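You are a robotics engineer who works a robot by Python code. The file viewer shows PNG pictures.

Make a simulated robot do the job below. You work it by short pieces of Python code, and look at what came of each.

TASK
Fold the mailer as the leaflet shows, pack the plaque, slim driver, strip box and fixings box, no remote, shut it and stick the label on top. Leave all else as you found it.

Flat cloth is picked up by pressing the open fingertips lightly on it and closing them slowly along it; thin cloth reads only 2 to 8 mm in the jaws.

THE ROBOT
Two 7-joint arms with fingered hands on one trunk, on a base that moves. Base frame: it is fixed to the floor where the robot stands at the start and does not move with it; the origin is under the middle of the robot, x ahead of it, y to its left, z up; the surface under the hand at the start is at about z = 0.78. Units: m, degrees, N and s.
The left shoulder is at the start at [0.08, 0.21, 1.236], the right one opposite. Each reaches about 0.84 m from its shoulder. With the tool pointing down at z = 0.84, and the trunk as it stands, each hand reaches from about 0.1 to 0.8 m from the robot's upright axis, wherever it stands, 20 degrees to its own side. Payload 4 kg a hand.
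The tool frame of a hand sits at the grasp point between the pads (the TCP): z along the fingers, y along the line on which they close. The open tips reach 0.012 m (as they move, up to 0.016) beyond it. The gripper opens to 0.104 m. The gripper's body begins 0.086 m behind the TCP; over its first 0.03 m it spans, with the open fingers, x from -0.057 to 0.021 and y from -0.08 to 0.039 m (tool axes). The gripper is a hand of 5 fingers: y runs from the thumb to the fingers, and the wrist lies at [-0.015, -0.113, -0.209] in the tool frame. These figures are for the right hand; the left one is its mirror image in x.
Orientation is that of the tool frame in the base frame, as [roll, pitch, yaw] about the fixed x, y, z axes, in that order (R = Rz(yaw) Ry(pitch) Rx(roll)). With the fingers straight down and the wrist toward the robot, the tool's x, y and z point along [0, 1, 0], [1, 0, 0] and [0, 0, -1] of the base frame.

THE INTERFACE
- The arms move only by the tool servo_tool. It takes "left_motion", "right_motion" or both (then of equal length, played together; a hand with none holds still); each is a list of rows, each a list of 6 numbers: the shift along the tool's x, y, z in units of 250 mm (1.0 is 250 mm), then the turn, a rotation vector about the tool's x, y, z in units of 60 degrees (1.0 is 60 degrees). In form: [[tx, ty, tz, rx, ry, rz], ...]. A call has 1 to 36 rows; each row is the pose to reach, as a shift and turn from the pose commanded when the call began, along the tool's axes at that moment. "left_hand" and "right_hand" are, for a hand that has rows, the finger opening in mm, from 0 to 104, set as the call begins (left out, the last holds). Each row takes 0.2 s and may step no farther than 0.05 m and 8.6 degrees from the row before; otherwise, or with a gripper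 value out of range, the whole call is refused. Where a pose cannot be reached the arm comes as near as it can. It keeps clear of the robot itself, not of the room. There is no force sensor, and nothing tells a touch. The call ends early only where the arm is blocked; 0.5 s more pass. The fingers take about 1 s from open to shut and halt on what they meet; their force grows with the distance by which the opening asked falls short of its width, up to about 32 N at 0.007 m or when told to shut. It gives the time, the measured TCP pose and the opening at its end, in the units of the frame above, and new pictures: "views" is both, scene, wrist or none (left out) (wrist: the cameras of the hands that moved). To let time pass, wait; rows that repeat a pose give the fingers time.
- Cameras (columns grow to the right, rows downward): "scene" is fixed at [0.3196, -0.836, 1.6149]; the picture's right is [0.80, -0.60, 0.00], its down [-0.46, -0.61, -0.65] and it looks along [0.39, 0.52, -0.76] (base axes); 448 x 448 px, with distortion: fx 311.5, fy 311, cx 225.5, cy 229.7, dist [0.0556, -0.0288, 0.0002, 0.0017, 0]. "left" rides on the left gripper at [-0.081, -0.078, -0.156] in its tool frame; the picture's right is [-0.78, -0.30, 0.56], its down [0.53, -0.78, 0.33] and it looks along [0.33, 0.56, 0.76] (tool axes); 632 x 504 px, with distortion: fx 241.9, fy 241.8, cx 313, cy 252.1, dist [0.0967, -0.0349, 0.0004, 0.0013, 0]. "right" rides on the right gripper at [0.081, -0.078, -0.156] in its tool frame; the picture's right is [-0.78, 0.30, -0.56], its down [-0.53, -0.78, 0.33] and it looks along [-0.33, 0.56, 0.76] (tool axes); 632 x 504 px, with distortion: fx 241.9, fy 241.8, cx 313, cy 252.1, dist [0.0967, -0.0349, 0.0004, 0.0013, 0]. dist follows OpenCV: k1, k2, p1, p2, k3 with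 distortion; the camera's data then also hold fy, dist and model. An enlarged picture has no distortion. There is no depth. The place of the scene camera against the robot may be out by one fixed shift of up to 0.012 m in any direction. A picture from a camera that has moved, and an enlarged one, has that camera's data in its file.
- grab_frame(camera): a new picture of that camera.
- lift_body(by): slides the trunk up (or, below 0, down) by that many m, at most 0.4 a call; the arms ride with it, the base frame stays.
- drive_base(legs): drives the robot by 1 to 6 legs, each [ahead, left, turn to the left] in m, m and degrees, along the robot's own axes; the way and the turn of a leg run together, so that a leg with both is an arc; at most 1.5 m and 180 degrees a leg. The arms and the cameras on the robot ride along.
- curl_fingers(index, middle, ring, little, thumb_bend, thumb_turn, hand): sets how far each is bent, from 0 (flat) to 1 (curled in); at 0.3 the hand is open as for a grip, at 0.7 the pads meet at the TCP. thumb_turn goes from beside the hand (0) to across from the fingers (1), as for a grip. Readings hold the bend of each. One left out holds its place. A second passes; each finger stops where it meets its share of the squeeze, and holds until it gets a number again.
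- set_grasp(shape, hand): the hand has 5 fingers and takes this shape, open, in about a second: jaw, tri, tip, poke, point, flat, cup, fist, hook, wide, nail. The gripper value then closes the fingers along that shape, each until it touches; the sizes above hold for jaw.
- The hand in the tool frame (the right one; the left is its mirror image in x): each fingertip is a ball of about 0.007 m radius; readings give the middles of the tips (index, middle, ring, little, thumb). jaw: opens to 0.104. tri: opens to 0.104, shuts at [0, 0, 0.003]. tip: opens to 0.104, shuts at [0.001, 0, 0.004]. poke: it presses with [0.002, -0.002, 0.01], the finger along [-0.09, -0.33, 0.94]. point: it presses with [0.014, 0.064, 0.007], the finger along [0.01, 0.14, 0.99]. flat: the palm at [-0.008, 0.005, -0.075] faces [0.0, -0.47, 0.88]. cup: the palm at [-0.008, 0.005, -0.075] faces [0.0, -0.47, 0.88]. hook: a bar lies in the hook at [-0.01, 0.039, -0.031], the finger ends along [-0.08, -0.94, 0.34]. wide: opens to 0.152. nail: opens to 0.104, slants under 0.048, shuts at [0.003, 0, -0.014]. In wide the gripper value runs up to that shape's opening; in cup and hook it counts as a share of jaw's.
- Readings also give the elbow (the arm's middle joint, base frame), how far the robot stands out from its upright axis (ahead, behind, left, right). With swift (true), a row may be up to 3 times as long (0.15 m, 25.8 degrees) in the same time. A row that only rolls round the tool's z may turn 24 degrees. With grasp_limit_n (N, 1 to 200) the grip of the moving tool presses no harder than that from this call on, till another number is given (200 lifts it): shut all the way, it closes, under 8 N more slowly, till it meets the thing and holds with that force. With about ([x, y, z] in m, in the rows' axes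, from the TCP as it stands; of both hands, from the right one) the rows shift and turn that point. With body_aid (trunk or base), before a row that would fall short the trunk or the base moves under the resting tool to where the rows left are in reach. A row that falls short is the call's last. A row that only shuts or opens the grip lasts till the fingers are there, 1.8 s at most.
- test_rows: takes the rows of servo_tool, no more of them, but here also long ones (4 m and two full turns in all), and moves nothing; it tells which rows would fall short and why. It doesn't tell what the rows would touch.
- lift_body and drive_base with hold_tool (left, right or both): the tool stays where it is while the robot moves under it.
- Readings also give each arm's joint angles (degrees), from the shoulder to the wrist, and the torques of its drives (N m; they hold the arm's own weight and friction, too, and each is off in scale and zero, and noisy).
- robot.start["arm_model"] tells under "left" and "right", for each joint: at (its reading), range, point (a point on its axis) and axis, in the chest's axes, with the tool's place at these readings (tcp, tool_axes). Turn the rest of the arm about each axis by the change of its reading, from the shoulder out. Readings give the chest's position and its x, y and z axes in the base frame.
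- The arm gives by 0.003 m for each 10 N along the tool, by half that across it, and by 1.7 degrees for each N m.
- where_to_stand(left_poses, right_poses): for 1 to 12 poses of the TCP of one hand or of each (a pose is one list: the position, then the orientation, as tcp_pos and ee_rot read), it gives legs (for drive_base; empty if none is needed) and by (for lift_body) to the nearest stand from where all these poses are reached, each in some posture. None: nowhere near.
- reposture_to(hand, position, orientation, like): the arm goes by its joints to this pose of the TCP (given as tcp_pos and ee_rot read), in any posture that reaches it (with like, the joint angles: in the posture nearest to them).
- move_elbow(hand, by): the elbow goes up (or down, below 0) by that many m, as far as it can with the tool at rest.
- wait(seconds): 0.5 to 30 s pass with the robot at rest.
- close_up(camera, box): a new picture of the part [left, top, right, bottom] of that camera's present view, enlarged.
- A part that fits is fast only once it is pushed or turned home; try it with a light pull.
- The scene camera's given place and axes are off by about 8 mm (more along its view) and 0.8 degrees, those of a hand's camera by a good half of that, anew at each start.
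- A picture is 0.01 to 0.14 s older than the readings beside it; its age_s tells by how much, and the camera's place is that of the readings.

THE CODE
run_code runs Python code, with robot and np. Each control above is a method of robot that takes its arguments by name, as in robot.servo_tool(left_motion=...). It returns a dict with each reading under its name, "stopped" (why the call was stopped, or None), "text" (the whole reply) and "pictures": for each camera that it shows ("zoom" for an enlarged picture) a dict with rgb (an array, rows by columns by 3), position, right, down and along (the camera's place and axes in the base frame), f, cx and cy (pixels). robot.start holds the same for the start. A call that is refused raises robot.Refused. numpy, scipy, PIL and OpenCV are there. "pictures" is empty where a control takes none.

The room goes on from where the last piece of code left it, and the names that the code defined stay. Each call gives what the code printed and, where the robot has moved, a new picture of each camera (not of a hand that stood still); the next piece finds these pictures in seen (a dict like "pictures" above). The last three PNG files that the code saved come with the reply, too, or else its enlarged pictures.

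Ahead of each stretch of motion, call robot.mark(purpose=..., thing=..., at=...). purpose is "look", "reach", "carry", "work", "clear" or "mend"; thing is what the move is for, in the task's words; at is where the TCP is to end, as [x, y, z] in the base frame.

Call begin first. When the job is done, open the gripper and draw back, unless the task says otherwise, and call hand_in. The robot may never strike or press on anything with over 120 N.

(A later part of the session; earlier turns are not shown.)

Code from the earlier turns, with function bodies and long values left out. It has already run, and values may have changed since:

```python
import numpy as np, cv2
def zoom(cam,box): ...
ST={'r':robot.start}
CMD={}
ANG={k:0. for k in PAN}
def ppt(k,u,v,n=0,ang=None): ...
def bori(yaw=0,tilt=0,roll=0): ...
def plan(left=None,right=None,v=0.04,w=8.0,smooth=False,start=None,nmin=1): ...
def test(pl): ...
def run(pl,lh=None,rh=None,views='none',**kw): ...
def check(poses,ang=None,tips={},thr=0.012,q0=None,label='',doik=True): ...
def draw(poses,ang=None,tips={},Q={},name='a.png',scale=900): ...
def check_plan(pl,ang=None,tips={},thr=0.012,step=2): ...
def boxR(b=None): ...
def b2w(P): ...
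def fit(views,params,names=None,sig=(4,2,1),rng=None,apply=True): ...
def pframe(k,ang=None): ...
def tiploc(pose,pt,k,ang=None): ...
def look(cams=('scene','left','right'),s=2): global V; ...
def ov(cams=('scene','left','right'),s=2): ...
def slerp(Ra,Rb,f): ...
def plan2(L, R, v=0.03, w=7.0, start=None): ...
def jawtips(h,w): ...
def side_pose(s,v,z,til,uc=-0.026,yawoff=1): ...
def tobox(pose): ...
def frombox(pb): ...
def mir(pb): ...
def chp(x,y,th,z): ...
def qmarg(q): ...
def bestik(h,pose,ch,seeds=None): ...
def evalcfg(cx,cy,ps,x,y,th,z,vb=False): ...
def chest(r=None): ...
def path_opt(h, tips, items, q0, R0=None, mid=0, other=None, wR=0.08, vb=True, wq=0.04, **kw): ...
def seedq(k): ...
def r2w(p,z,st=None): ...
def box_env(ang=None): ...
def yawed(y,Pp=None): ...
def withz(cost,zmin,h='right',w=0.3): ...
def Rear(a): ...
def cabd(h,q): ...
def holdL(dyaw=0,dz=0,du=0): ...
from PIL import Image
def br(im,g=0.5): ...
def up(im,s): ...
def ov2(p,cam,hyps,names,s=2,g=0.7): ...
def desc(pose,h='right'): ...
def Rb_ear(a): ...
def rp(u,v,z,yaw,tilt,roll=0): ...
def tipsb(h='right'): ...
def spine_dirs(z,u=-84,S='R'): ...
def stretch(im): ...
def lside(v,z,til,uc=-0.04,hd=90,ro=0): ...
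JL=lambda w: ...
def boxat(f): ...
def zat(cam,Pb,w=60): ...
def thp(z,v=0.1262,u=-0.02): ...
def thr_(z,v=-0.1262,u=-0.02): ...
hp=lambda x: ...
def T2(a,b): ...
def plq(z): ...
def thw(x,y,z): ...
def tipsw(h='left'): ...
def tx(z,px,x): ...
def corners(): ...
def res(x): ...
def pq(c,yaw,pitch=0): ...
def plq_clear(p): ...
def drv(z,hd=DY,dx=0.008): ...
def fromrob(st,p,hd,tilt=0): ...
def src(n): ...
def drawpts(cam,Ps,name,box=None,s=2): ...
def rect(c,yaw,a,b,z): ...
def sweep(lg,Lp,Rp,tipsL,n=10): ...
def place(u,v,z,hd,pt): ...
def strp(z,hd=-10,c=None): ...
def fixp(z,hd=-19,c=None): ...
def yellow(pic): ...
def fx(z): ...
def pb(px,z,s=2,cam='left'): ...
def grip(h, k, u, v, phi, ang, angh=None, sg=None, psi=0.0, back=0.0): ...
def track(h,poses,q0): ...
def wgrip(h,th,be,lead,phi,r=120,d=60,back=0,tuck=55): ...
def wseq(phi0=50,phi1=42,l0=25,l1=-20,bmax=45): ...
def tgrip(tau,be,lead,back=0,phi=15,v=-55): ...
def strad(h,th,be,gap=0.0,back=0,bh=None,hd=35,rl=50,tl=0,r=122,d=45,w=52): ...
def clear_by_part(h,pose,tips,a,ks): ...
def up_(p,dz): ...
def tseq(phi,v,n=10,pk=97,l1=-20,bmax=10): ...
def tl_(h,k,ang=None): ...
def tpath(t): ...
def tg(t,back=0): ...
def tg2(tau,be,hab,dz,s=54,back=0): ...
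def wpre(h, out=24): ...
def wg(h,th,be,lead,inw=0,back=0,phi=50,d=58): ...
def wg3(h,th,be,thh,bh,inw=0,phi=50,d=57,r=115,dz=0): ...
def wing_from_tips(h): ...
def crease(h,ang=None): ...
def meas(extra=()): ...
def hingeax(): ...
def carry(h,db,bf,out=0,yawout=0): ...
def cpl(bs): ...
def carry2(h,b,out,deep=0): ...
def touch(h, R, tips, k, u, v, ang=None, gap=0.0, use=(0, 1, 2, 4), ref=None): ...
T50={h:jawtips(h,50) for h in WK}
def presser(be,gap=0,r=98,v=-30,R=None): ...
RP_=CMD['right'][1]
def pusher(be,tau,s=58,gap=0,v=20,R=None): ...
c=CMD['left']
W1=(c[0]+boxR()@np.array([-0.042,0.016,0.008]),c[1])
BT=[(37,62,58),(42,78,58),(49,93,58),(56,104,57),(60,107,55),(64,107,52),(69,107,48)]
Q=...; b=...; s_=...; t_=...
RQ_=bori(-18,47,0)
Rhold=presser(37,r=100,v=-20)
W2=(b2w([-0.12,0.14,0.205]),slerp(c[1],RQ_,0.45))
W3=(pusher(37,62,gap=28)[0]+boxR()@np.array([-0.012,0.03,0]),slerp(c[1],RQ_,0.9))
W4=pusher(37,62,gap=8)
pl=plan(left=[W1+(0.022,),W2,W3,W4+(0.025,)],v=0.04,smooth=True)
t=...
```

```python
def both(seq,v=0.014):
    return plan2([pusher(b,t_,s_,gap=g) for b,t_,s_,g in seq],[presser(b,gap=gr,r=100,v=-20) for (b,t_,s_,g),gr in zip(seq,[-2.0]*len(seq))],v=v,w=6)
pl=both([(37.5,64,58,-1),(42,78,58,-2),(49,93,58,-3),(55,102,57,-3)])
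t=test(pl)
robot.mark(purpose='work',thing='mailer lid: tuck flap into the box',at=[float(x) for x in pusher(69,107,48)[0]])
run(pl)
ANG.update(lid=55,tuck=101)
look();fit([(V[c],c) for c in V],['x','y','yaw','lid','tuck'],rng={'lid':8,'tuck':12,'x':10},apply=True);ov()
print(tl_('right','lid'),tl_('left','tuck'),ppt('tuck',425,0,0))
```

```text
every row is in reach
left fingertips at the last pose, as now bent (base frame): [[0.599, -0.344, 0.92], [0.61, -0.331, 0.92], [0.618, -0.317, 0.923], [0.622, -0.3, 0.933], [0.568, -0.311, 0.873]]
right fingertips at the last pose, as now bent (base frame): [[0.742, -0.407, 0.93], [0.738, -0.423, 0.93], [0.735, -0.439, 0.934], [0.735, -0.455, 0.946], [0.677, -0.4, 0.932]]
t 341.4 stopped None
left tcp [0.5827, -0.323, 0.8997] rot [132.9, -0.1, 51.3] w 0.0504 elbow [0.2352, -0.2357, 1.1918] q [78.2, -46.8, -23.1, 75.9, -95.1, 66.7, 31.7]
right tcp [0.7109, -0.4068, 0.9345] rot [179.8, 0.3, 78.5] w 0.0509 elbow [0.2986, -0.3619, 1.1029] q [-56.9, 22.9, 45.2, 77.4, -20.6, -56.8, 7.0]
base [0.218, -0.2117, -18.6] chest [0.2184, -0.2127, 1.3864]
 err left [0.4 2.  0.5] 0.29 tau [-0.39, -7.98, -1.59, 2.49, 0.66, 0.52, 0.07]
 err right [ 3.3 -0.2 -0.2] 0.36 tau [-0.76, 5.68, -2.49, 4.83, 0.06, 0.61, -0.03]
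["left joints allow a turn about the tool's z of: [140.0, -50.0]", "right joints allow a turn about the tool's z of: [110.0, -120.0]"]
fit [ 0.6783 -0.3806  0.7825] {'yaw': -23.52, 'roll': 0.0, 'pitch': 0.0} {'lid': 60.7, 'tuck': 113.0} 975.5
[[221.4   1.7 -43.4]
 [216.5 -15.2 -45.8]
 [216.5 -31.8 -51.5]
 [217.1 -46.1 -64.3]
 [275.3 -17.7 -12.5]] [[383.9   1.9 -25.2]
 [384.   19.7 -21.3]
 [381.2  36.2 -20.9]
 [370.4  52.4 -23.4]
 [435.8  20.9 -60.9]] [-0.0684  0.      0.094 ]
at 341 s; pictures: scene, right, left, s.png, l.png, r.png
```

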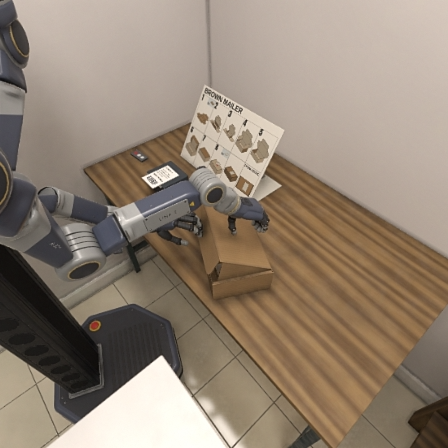

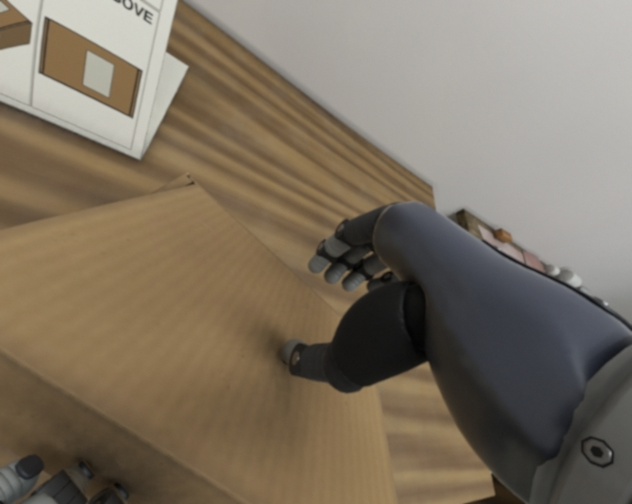

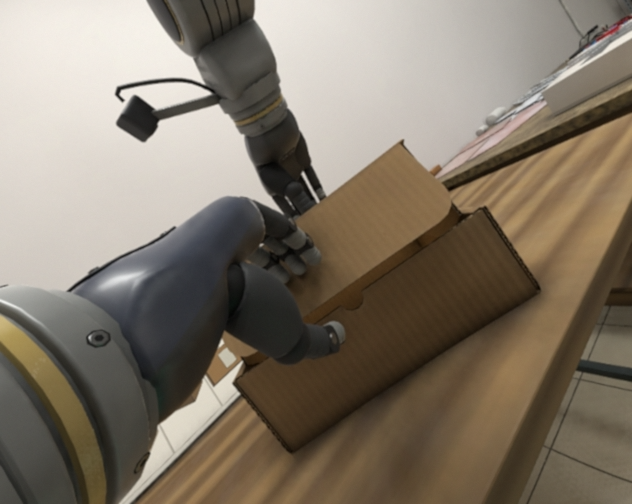

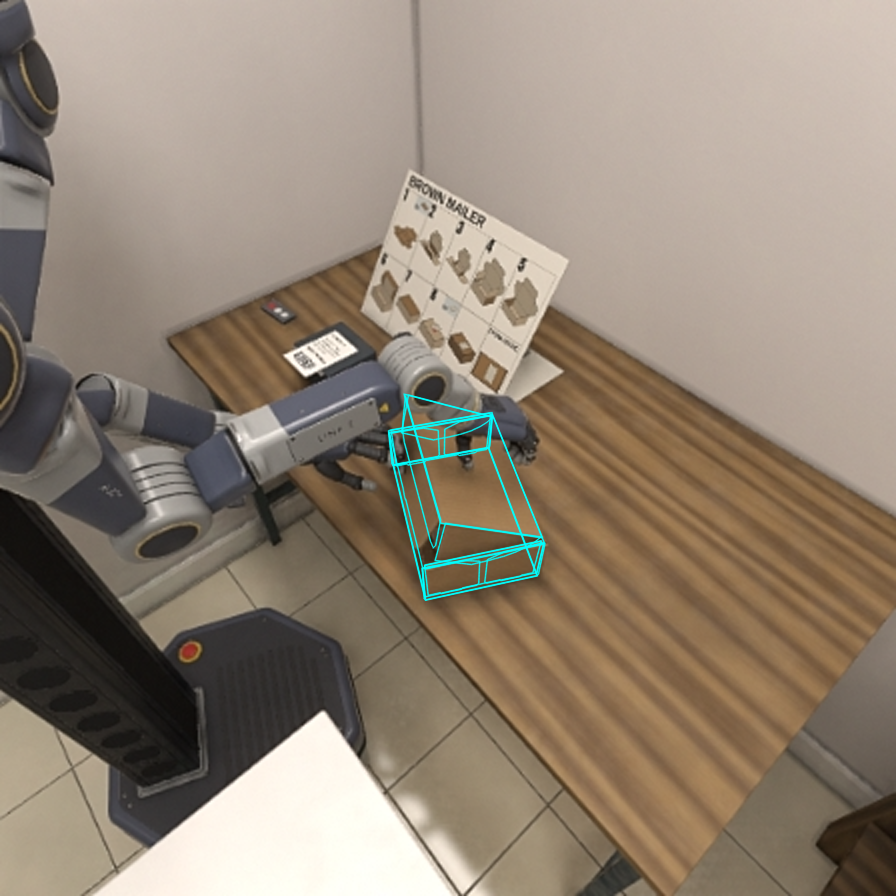

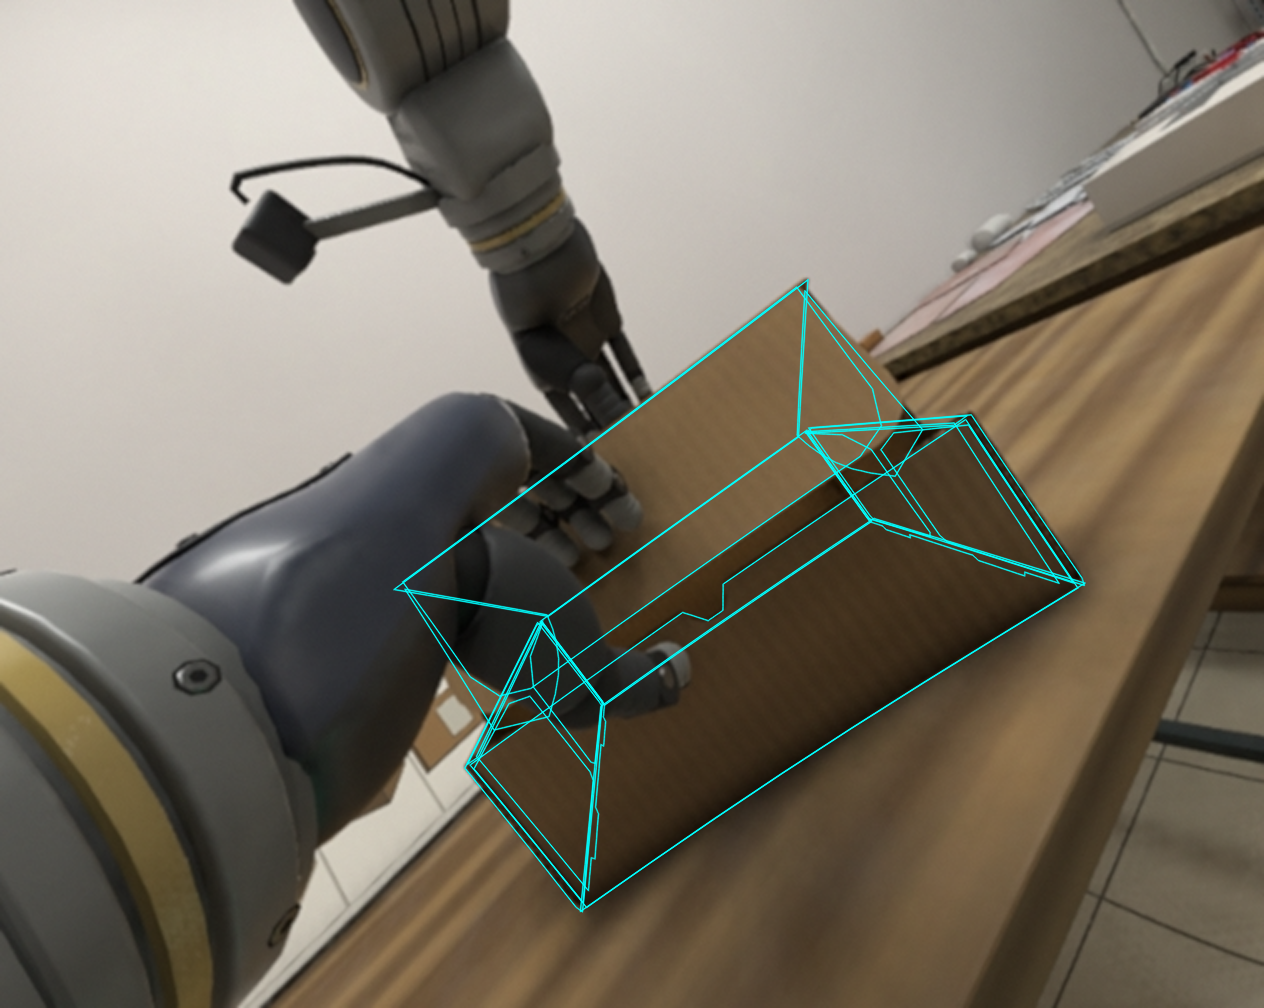

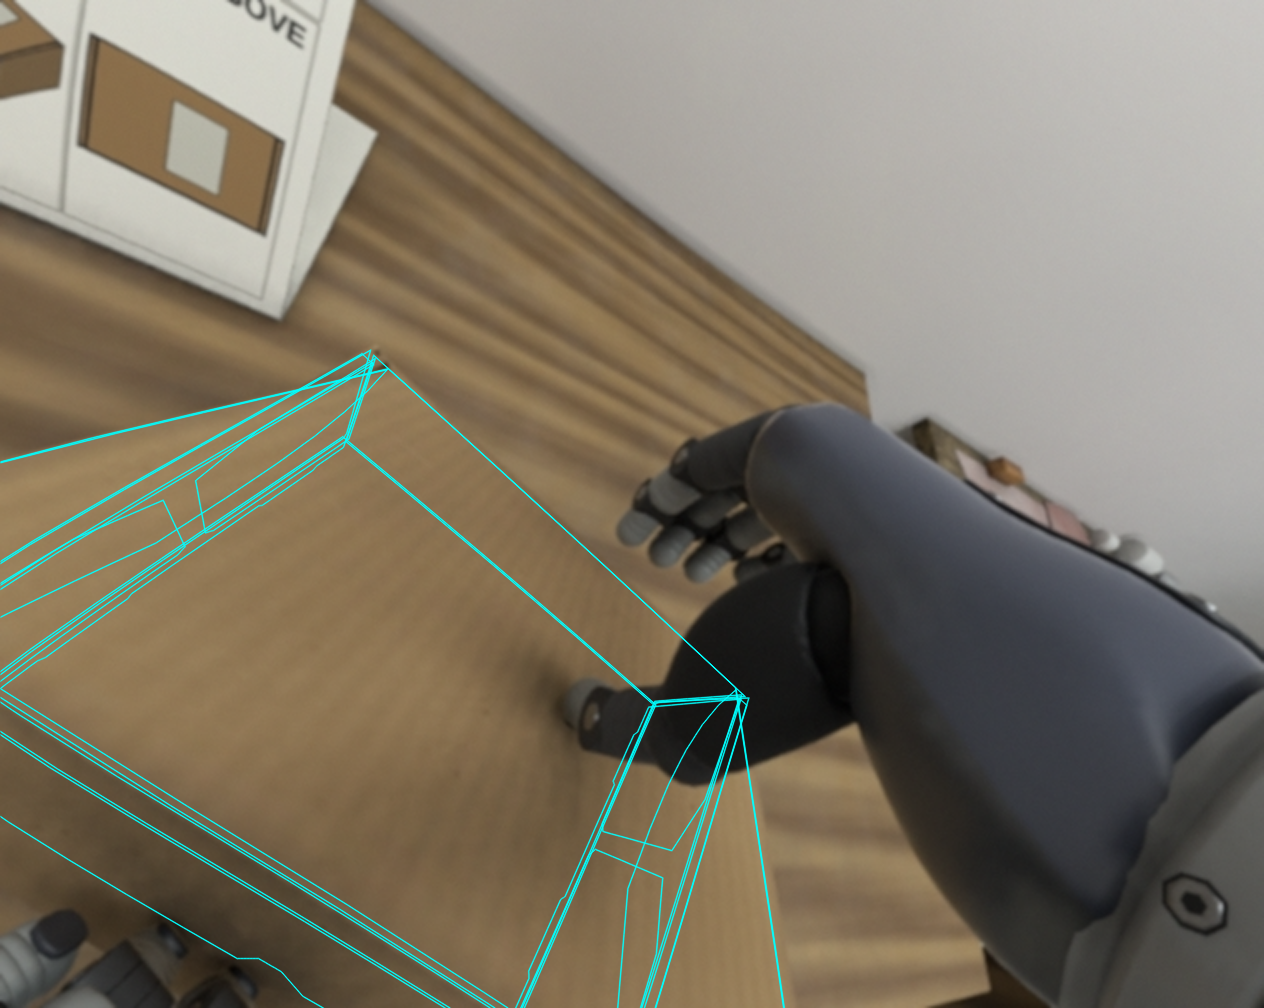

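```python
ANG['tuck']=93
fit([(V[c],c) for c in V],['x','y','yaw','lid','tuck','F'],sig=(2,1),apply=True);ov(['left'])
print(tl_('right','lid')[4],tl_('left','tuck'),ppt('tuck',425,0,0),ppt('F',-174.8,50,0),tipsb('left'))
z1=zoom('left',[400,160,520,260]);z2=zat('scene',[-0.08,-0.12,0.1],45)
Image.fromarray(z1['rgb']).save('a.png');Image.fromarray(z2['rgb']).save('b.png')
```

```text
fit [ 0.6783 -0.3806  0.7825] {'yaw': -23.49, 'roll': 0.0, 'pitch': 0.0} {'lid': 60.7, 'tuck': 93.5, 'F': 89.6} 971.2
[275.3 -17.6 -12.5] [[389.8   2.  -10.8]
 [388.6  19.8  -7.1]
 [385.9  36.3  -7.6]
 [376.6  52.5 -13.6]
 [450.7  21.  -27.1]] [-0.0944  0.      0.1017] [-0.0865  0.05    0.0876] [[ -88.1402    1.975   137.9909]
 [ -84.2995   19.7926  137.4211]
 [ -83.5153   36.2591  140.0781]
 [ -84.6481   52.5062  151.0884]
 [-130.1526   21.0478   91.0484]]
at 341 s; pictures: l.png, a.png, b.png
```

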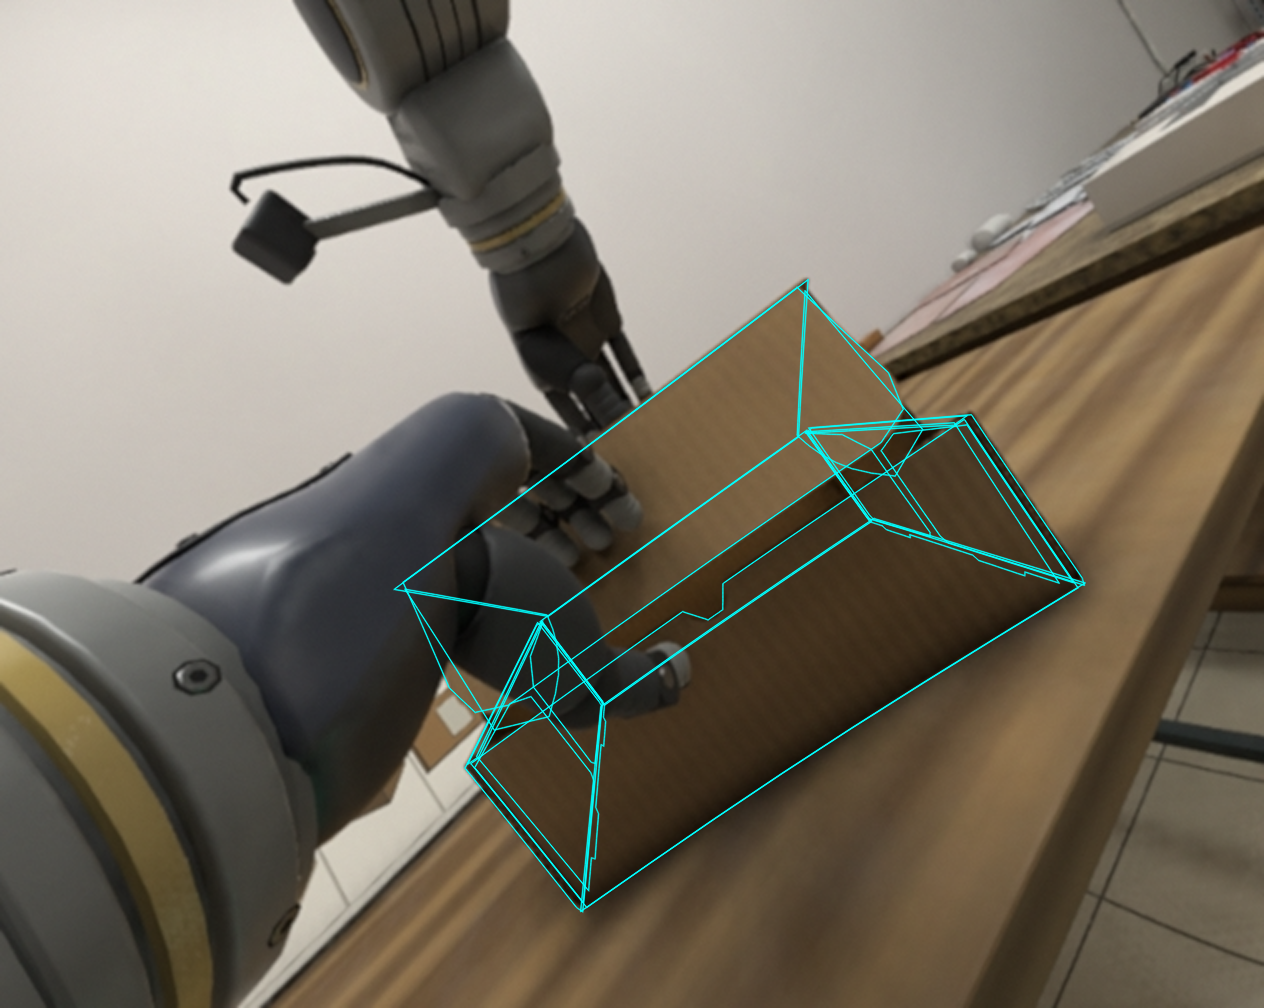

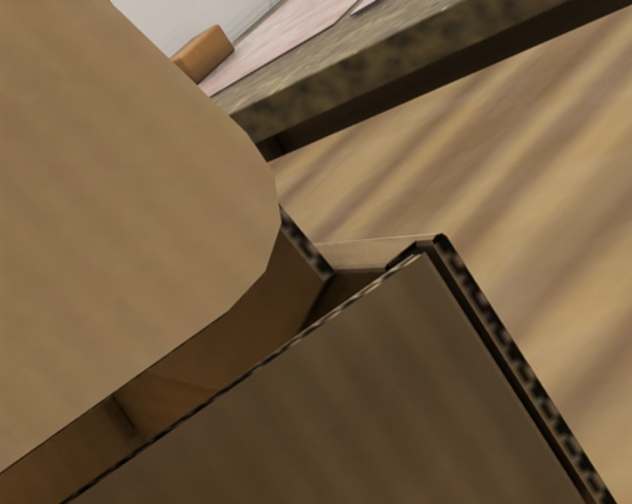

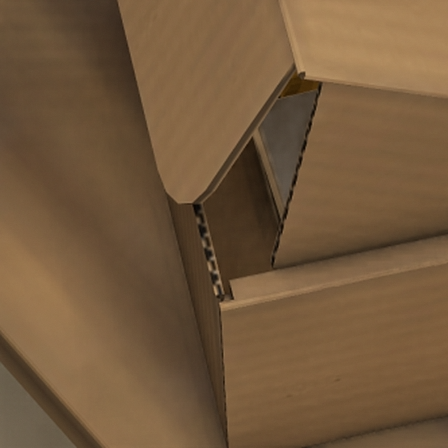

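```python
TR_=np.array(ST['r']['right_fingertips']);TLm=np.array(ST['r']['left_fingertips'])
def pin(gap,r=13,v=18,be=None): 
    p=touch('right',RP_,TR_,'lid',174.8+r,v,dict(lid=ANG['lid'] if be is None else be),0,use=(4,));return up_(p,gap/1e3)
pl=plan(right=[(pin(22,r=35,v=10)[0],RP_),pin(6)+(0.015,),pin(-4.5)+(0.007,)],v=0.035,smooth=True)
check_plan(pl,None,{'left':TLm,'right':TR_},0.012,step=1);t=test(pl)
robot.mark(purpose='reach',thing='mailer: hold the box at its hinge',at=[float(x) for x in pin(0)[0]])
run(pl)
print(tl_('right','lid')[4])
look();fit([(V[c],c) for c in V],['x','y','yaw','lid','tuck'],sig=(2,1),apply=True);ov(['left','right'])
print(tl_('right','lid')[4],tl_('left','tuck'),ppt('tuck',425,0,0))
```

```text
0 l q[79, -47, -24, 75, -95, 66, 32] el[0.24, -0.23, 1.19]; l.mid2-tuck -1; r q[-51, 31, 45, 67, -24, -52, 5] el[0.34, -0.35, 1.12]; LR arm-arm 24
1 l q[79, -47, -24, 75, -95, 66, 32] el[0.24, -0.23, 1.19]; l.mid2-tuck -1; r q[-47, 35, 44, 58, -27, -48, 5] el[0.36, -0.35, 1.13]; LR arm-arm 33
2 l q[79, -47, -24, 75, -95, 66, 32] el[0.24, -0.23, 1.19]; l.mid2-tuck -1; r q[-45, 38, 44, 52, -29, -45, 6] el[0.37, -0.35, 1.14]; LR arm-arm 41
3 l q[79, -47, -24, 75, -95, 66, 32] el[0.24, -0.23, 1.19]; l.mid2-tuck -1; r q[-43, 39, 44, 47, -31, -42, 7] el[0.38, -0.35, 1.14]; r.th1-lid 8; LR arm-arm 49
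4 l q[79, -47, -24, 75, -95, 66, 32] el[0.24, -0.23, 1.19]; l.mid2-tuck -1; r q[-42, 39, 43, 45, -31, -40, 8] el[0.38, -0.35, 1.15]; r.th1-B 8; r.th1-lid 1; LR arm-arm 52
5 l q[79, -47, -24, 75, -95, 66, 32] el[0.24, -0.23, 1.19]; l.mid2-tuck -1; r q[-42, 39, 43, 43, -32, -39, 8] el[0.38, -0.35, 1.15]; r.th1-B 3; r.th1-lid -4; LR arm-arm 53
every row is in reach
right fingertips at the last pose, as now bent (base frame): [[0.826, -0.403, 0.876], [0.823, -0.42, 0.876], [0.819, -0.436, 0.88], [0.819, -0.452, 0.892], [0.76, -0.395, 0.877]]
t 343.1 stopped None
left tcp [0.5807, -0.3232, 0.8996] rot [132.9, 0.0, 51.1] w 0.0501 elbow [0.2352, -0.2357, 1.1918] q [78.2, -46.7, -23.2, 76.0, -95.3, 66.6, 32.0]
right tcp [0.7979, -0.4038, 0.8889] rot [179.8, 0.2, 78.5] w 0.0486 elbow [0.3874, -0.3508, 1.1508] q [-41.6, 40.5, 43.6, 43.6, -32.7, -39.9, 8.2]
base [0.2181, -0.2118, -18.7] chest [0.2169, -0.2129, 1.387]
 err right [ 6.1 -0.7  8.1] 0.29 tau [-0.78, 3.72, -0.72, -0.41, 0.12, -1.03, -0.19]
["right joints allow a turn about the tool's z of: [50.0, -60.0]"]
[181.3  19.7 -16.4]
fit [ 0.6865 -0.3864  0.7825] {'yaw': -25.46, 'roll': 0.0, 'pitch': 0.0} {'lid': 61.5, 'tuck': 83.7} 891.2
[190.3  24.5 -11.2] [[395.3  -0.4 -13.3]
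 [393.9  17.5 -10.3]
 [390.6  32.8 -11.8]
 [383.6  50.2 -19.4]
 [458.3  17.2 -20.5]] [-0.1063  0.      0.106 ]
at 343 s; pictures: scene, right, l.png, r.png
```

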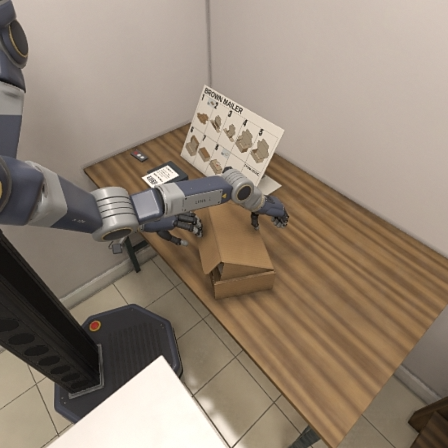

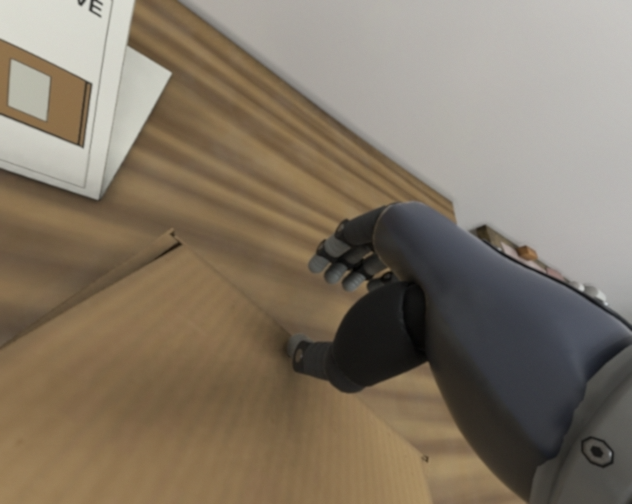

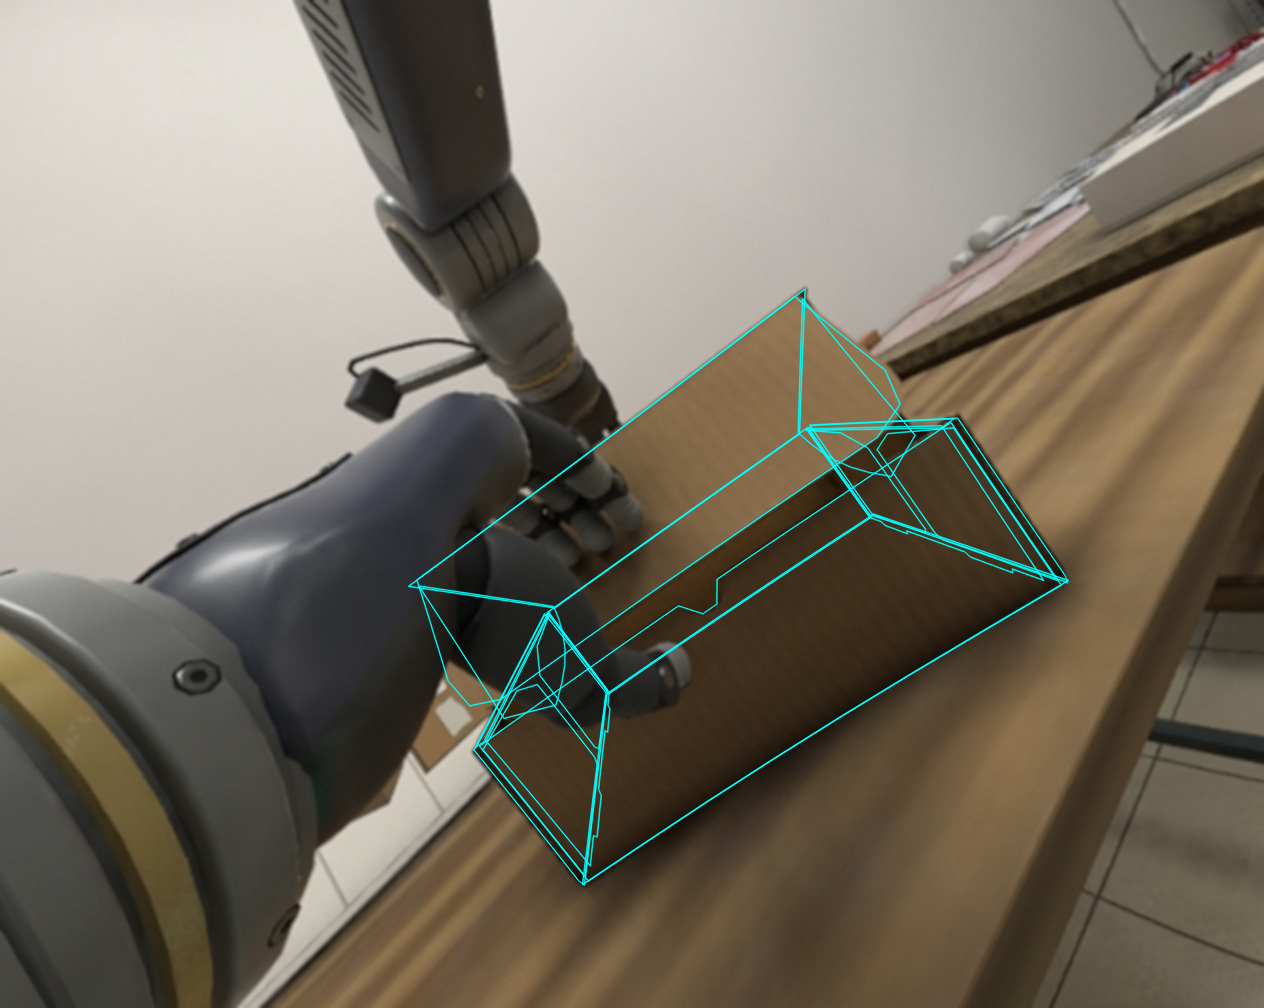

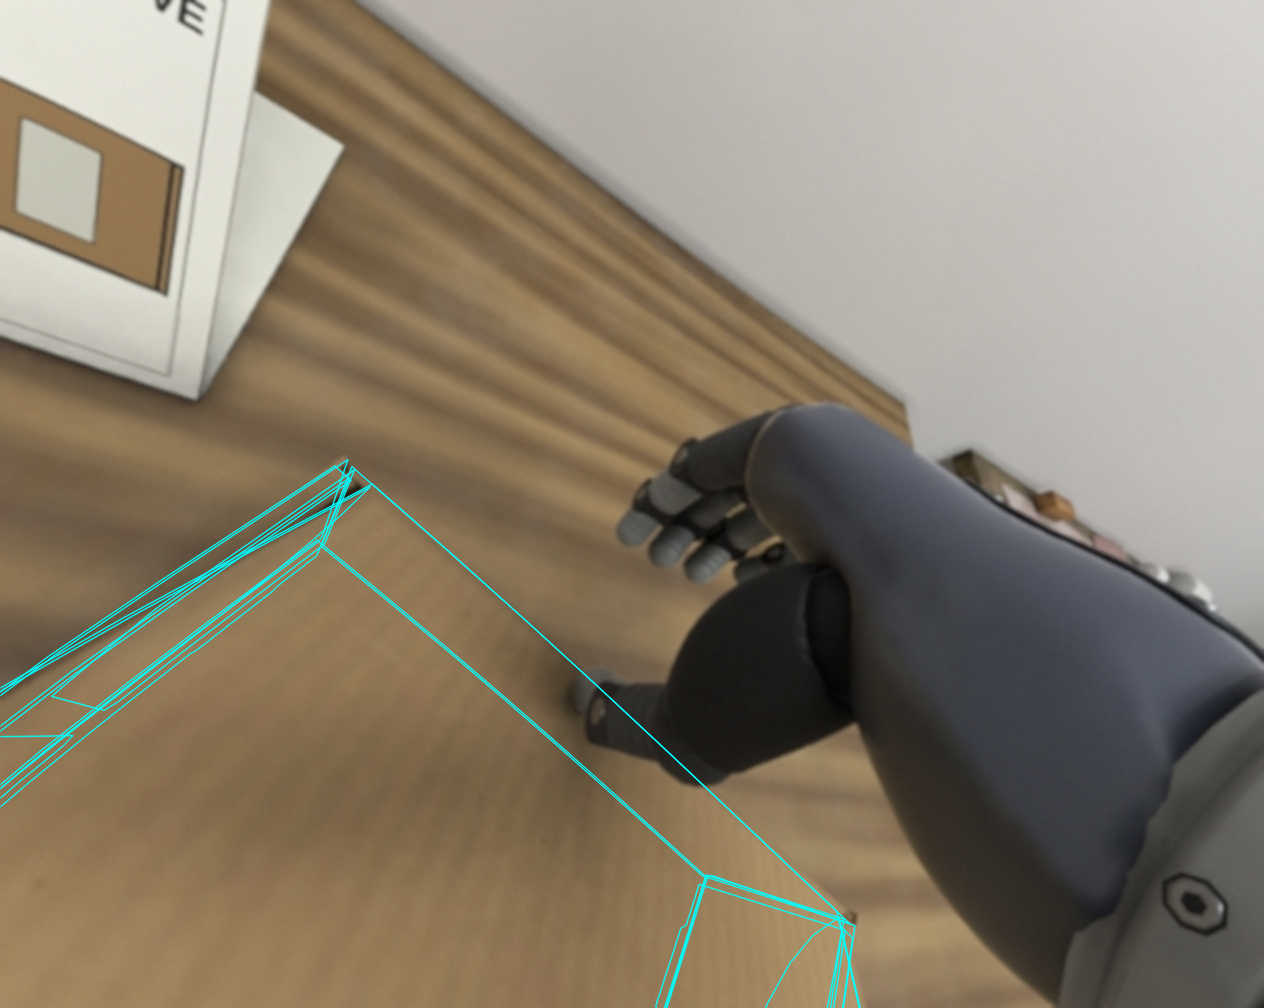

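```python
fit([(V[c],c) for c in V],['x','y','z','yaw','roll','pitch','lid','tuck'],sig=(2,1),apply=False)
def ftip(be,tau,s,v=17.5):
    Rk,tk=pframe('tuck',dict(lid=be,tuck=tau));return tk+Rk@np.array([345+s,v,-9.0])/1e3
F0=ftip(ANG['lid'],ANG['tuck'],49);L0_=CMD['left']
def lmove(be,tau,s,extra=0): 
    d=ftip(be,tau,s)-F0+boxR()[:,0]*extra/1e3
    print((d@boxR()*1000).round(1));return (L0_[0]+d,L0_[1])
pl=plan(left=[lmove(61,93,47.8,1),lmove(60.3,103,46.6,2)],v=0.007)
robot.mark(purpose='work',thing='mailer lid: tuck flap into the box',at=[float(x) for x in pl['left'][-1][0]])
run(pl)
ANG.update(lid=60.5,tuck=101)
look();fit([(V[c],c) for c in V],['x','y','yaw','lid','tuck'],sig=(2,1),apply=True);ov(['left'])
print(tl_('right','lid')[4],tl_('left','tuck'),ppt('tuck',425,0,0))
z1=zoom('left',[400,160,520,260]);z2=zat('scene',[-0.08,-0.12,0.1],45)
Image.fromarray(z1['rgb']).save('a.png');Image.fromarray(z2['rgb']).save('b.png')
```

```text
fit [ 0.6871 -0.387   0.784 ] {'yaw': -25.59, 'roll': -0.12, 'pitch': -0.85} {'lid': 61.6, 'tuck': 82.7} 899.7
[ 8.   0.  -2.6]
[17.1  0.  -3.8]
t 344.3 stopped None
left tcp [0.5971, -0.3299, 0.896] rot [132.9, 0.1, 51.2] w 0.0504 elbow [0.2432, -0.2339, 1.1879] q [80.2, -45.2, -26.7, 74.0, -95.4, 64.3, 32.2]
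right tcp [0.7993, -0.4047, 0.8914] rot [179.6, 0.2, 78.4] w 0.0496 elbow [0.3918, -0.3556, 1.1497] q [-41.4, 40.6, 43.6, 43.6, -32.7, -39.8, 8.1]
base [0.2181, -0.2117, -18.7] chest [0.2173, -0.2131, 1.3869]
 err left [-0.7  2.5  0.6] 0.21 tau [0.42, -7.2, -1.83, 3.04, 1.46, 0.74, -0.04]
["left joints allow a turn about the tool's z of: [180.0, -40.0]"]
fit [ 0.6861 -0.3866  0.7825] {'yaw': -24.99, 'roll': 0.0, 'pitch': 0.0} {'lid': 60.7, 'tuck': 103.4} 962.2
[190.9  24.5 -12.5] [[389.    1.6 -11.2]
 [388.6  19.5  -7.8]
 [386.3  35.1  -7.9]
 [375.9  52.3 -12.8]
 [446.2  19.5 -38.3]] [-0.0815  0.      0.0966]
at 344 s; pictures: scene, left, l.png, a.png, b.png
```

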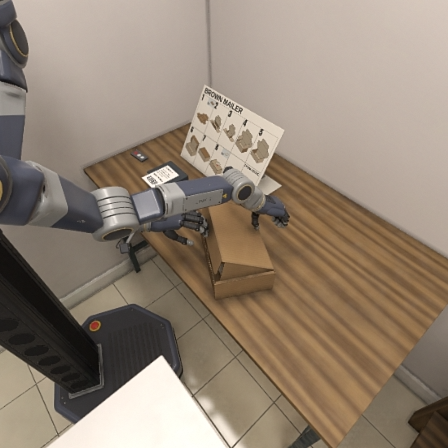

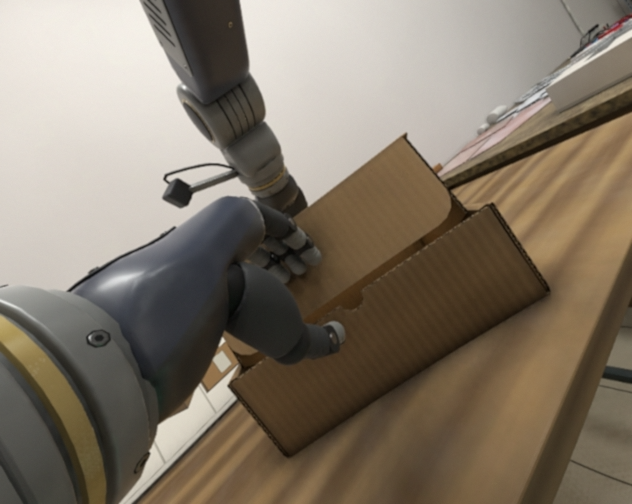

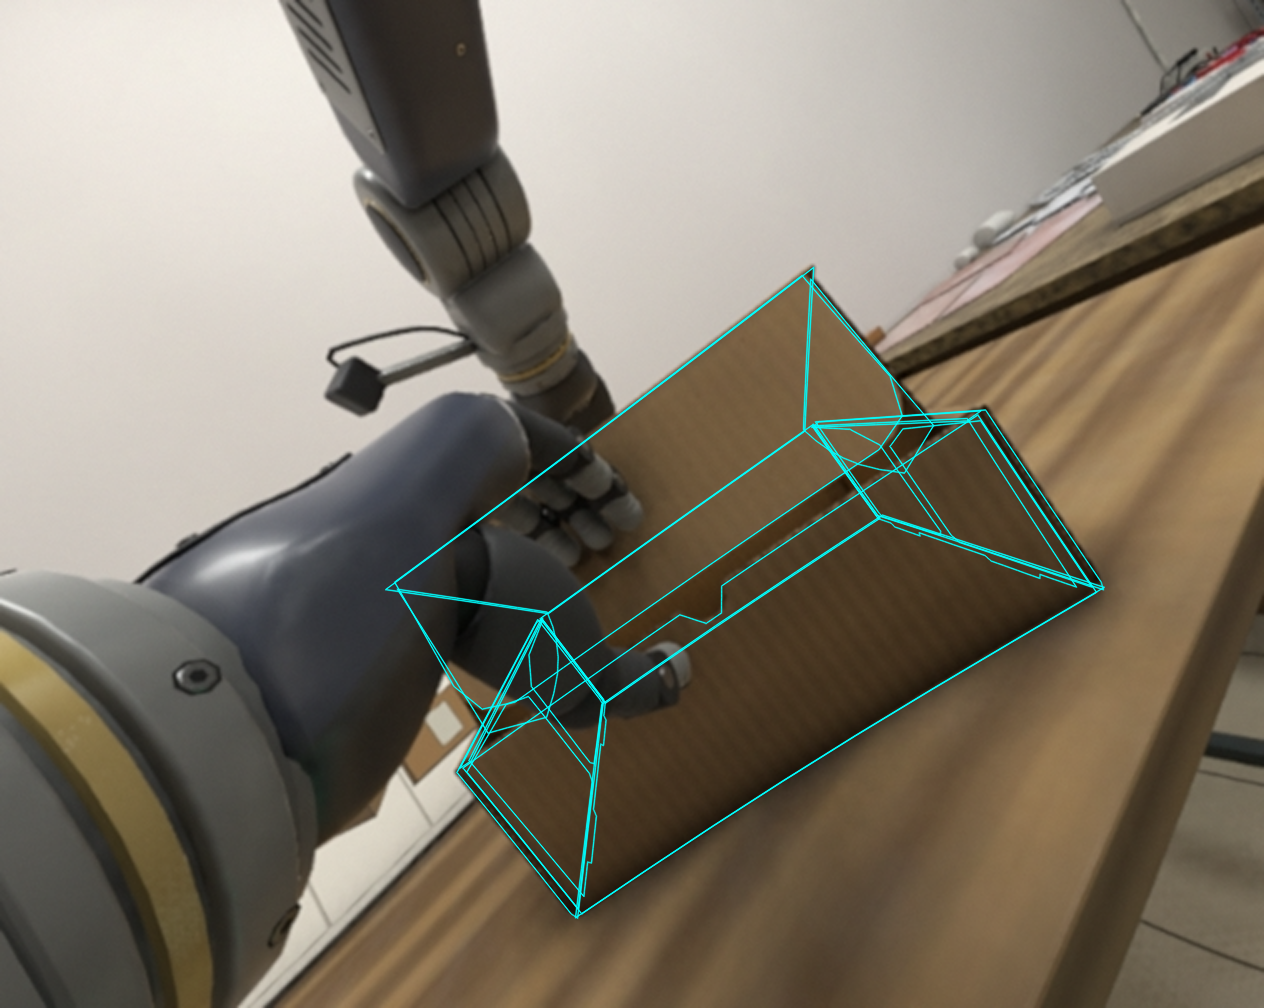

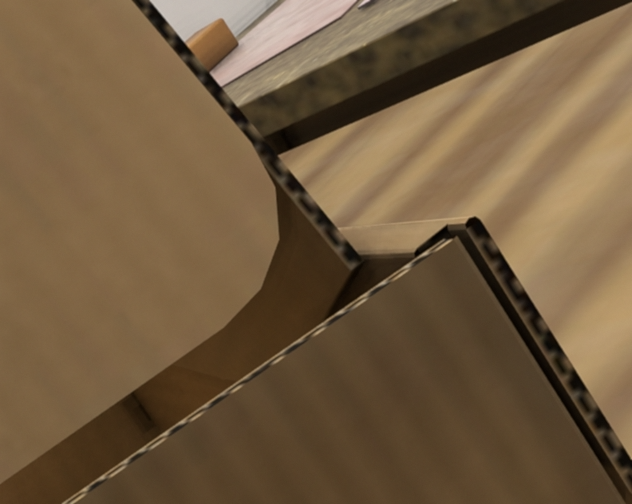

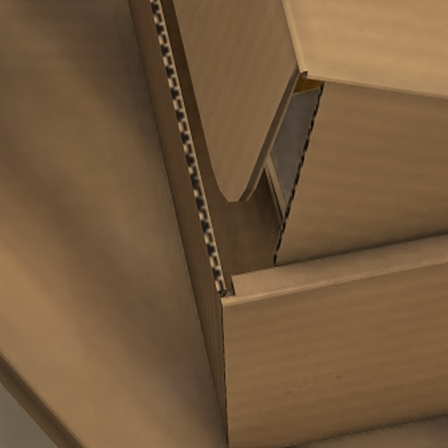

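```python
F0=ftip(ANG['lid'],ANG['tuck'],43.6);L0_=CMD['left']
pl=plan(left=[lmove(62,105,43.4),lmove(66,105,43),lmove(70,104,42.5)],v=0.008)
check({'left':pl['left'][-1]},dict(lid=70,tuck=104),{'left':TLm},0.015,doik=False)
run(pl)
ANG.update(lid=69,tuck=104)
look();fit([(V[c],c) for c in V],['x','y','yaw','lid'],rng={'lid':8},sig=(3,2,1),apply=True);ov(['left'])
print(tl_('right','lid')[4],tl_('left','tuck'),ppt('tuck',425,0,0))
z1=zoom('left',[400,160,520,260]);z2=zat('scene',[-0.08,-0.12,0.1],45)
Image.fromarray(z1['rgb']).save('a.png');Image.fromarray(z2['rgb']).save('b.png')
```

```text
[ 0.2  0.  -4. ]
[ -2.3   0.  -15.4]
[ -4.7  -0.  -26.6]
 l.mid2-F 13; l.ring1-lid 11; l.ring2-tuck -1
t 345.7 stopped None
left tcp [0.5942, -0.3266, 0.8695] rot [132.9, 0.0, 51.5] w 0.0506 elbow [0.2544, -0.2269, 1.1723] q [81.9, -41.8, -25.8, 66.7, -93.6, 66.3, 27.8]
right tcp [0.7992, -0.4053, 0.8888] rot [179.5, 0.3, 78.5] w 0.052 elbow [0.3897, -0.3553, 1.1473] q [-41.5, 40.4, 43.6, 43.6, -32.7, -39.5, 8.1]
base [0.2181, -0.2117, -18.7] chest [0.2177, -0.2133, 1.3863]
 err left [0.7 3.8 0.7] 0.46 tau [-0.19, -7.32, -1.54, 2.52, 0.81, 0.55, 0.04]
["left joints allow a turn about the tool's z of: [200.0, -40.0]"]
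fit [ 0.686  -0.3876  0.7825] {'yaw': -25.37, 'roll': 0.0, 'pitch': 0.0} {'lid': 69.0} 987.3
[190.4  24.7 -12.3] [[390.3   3.9 -10.8]
 [390.5  21.8  -7.6]
 [385.9  36.2  -4.8]
 [377.2  54.5 -11. ]
 [442.8  21.3 -46.6]] [-0.0802  0.      0.072 ]
at 346 s; pictures: scene, right, left, l.png, a.png, b.png
```

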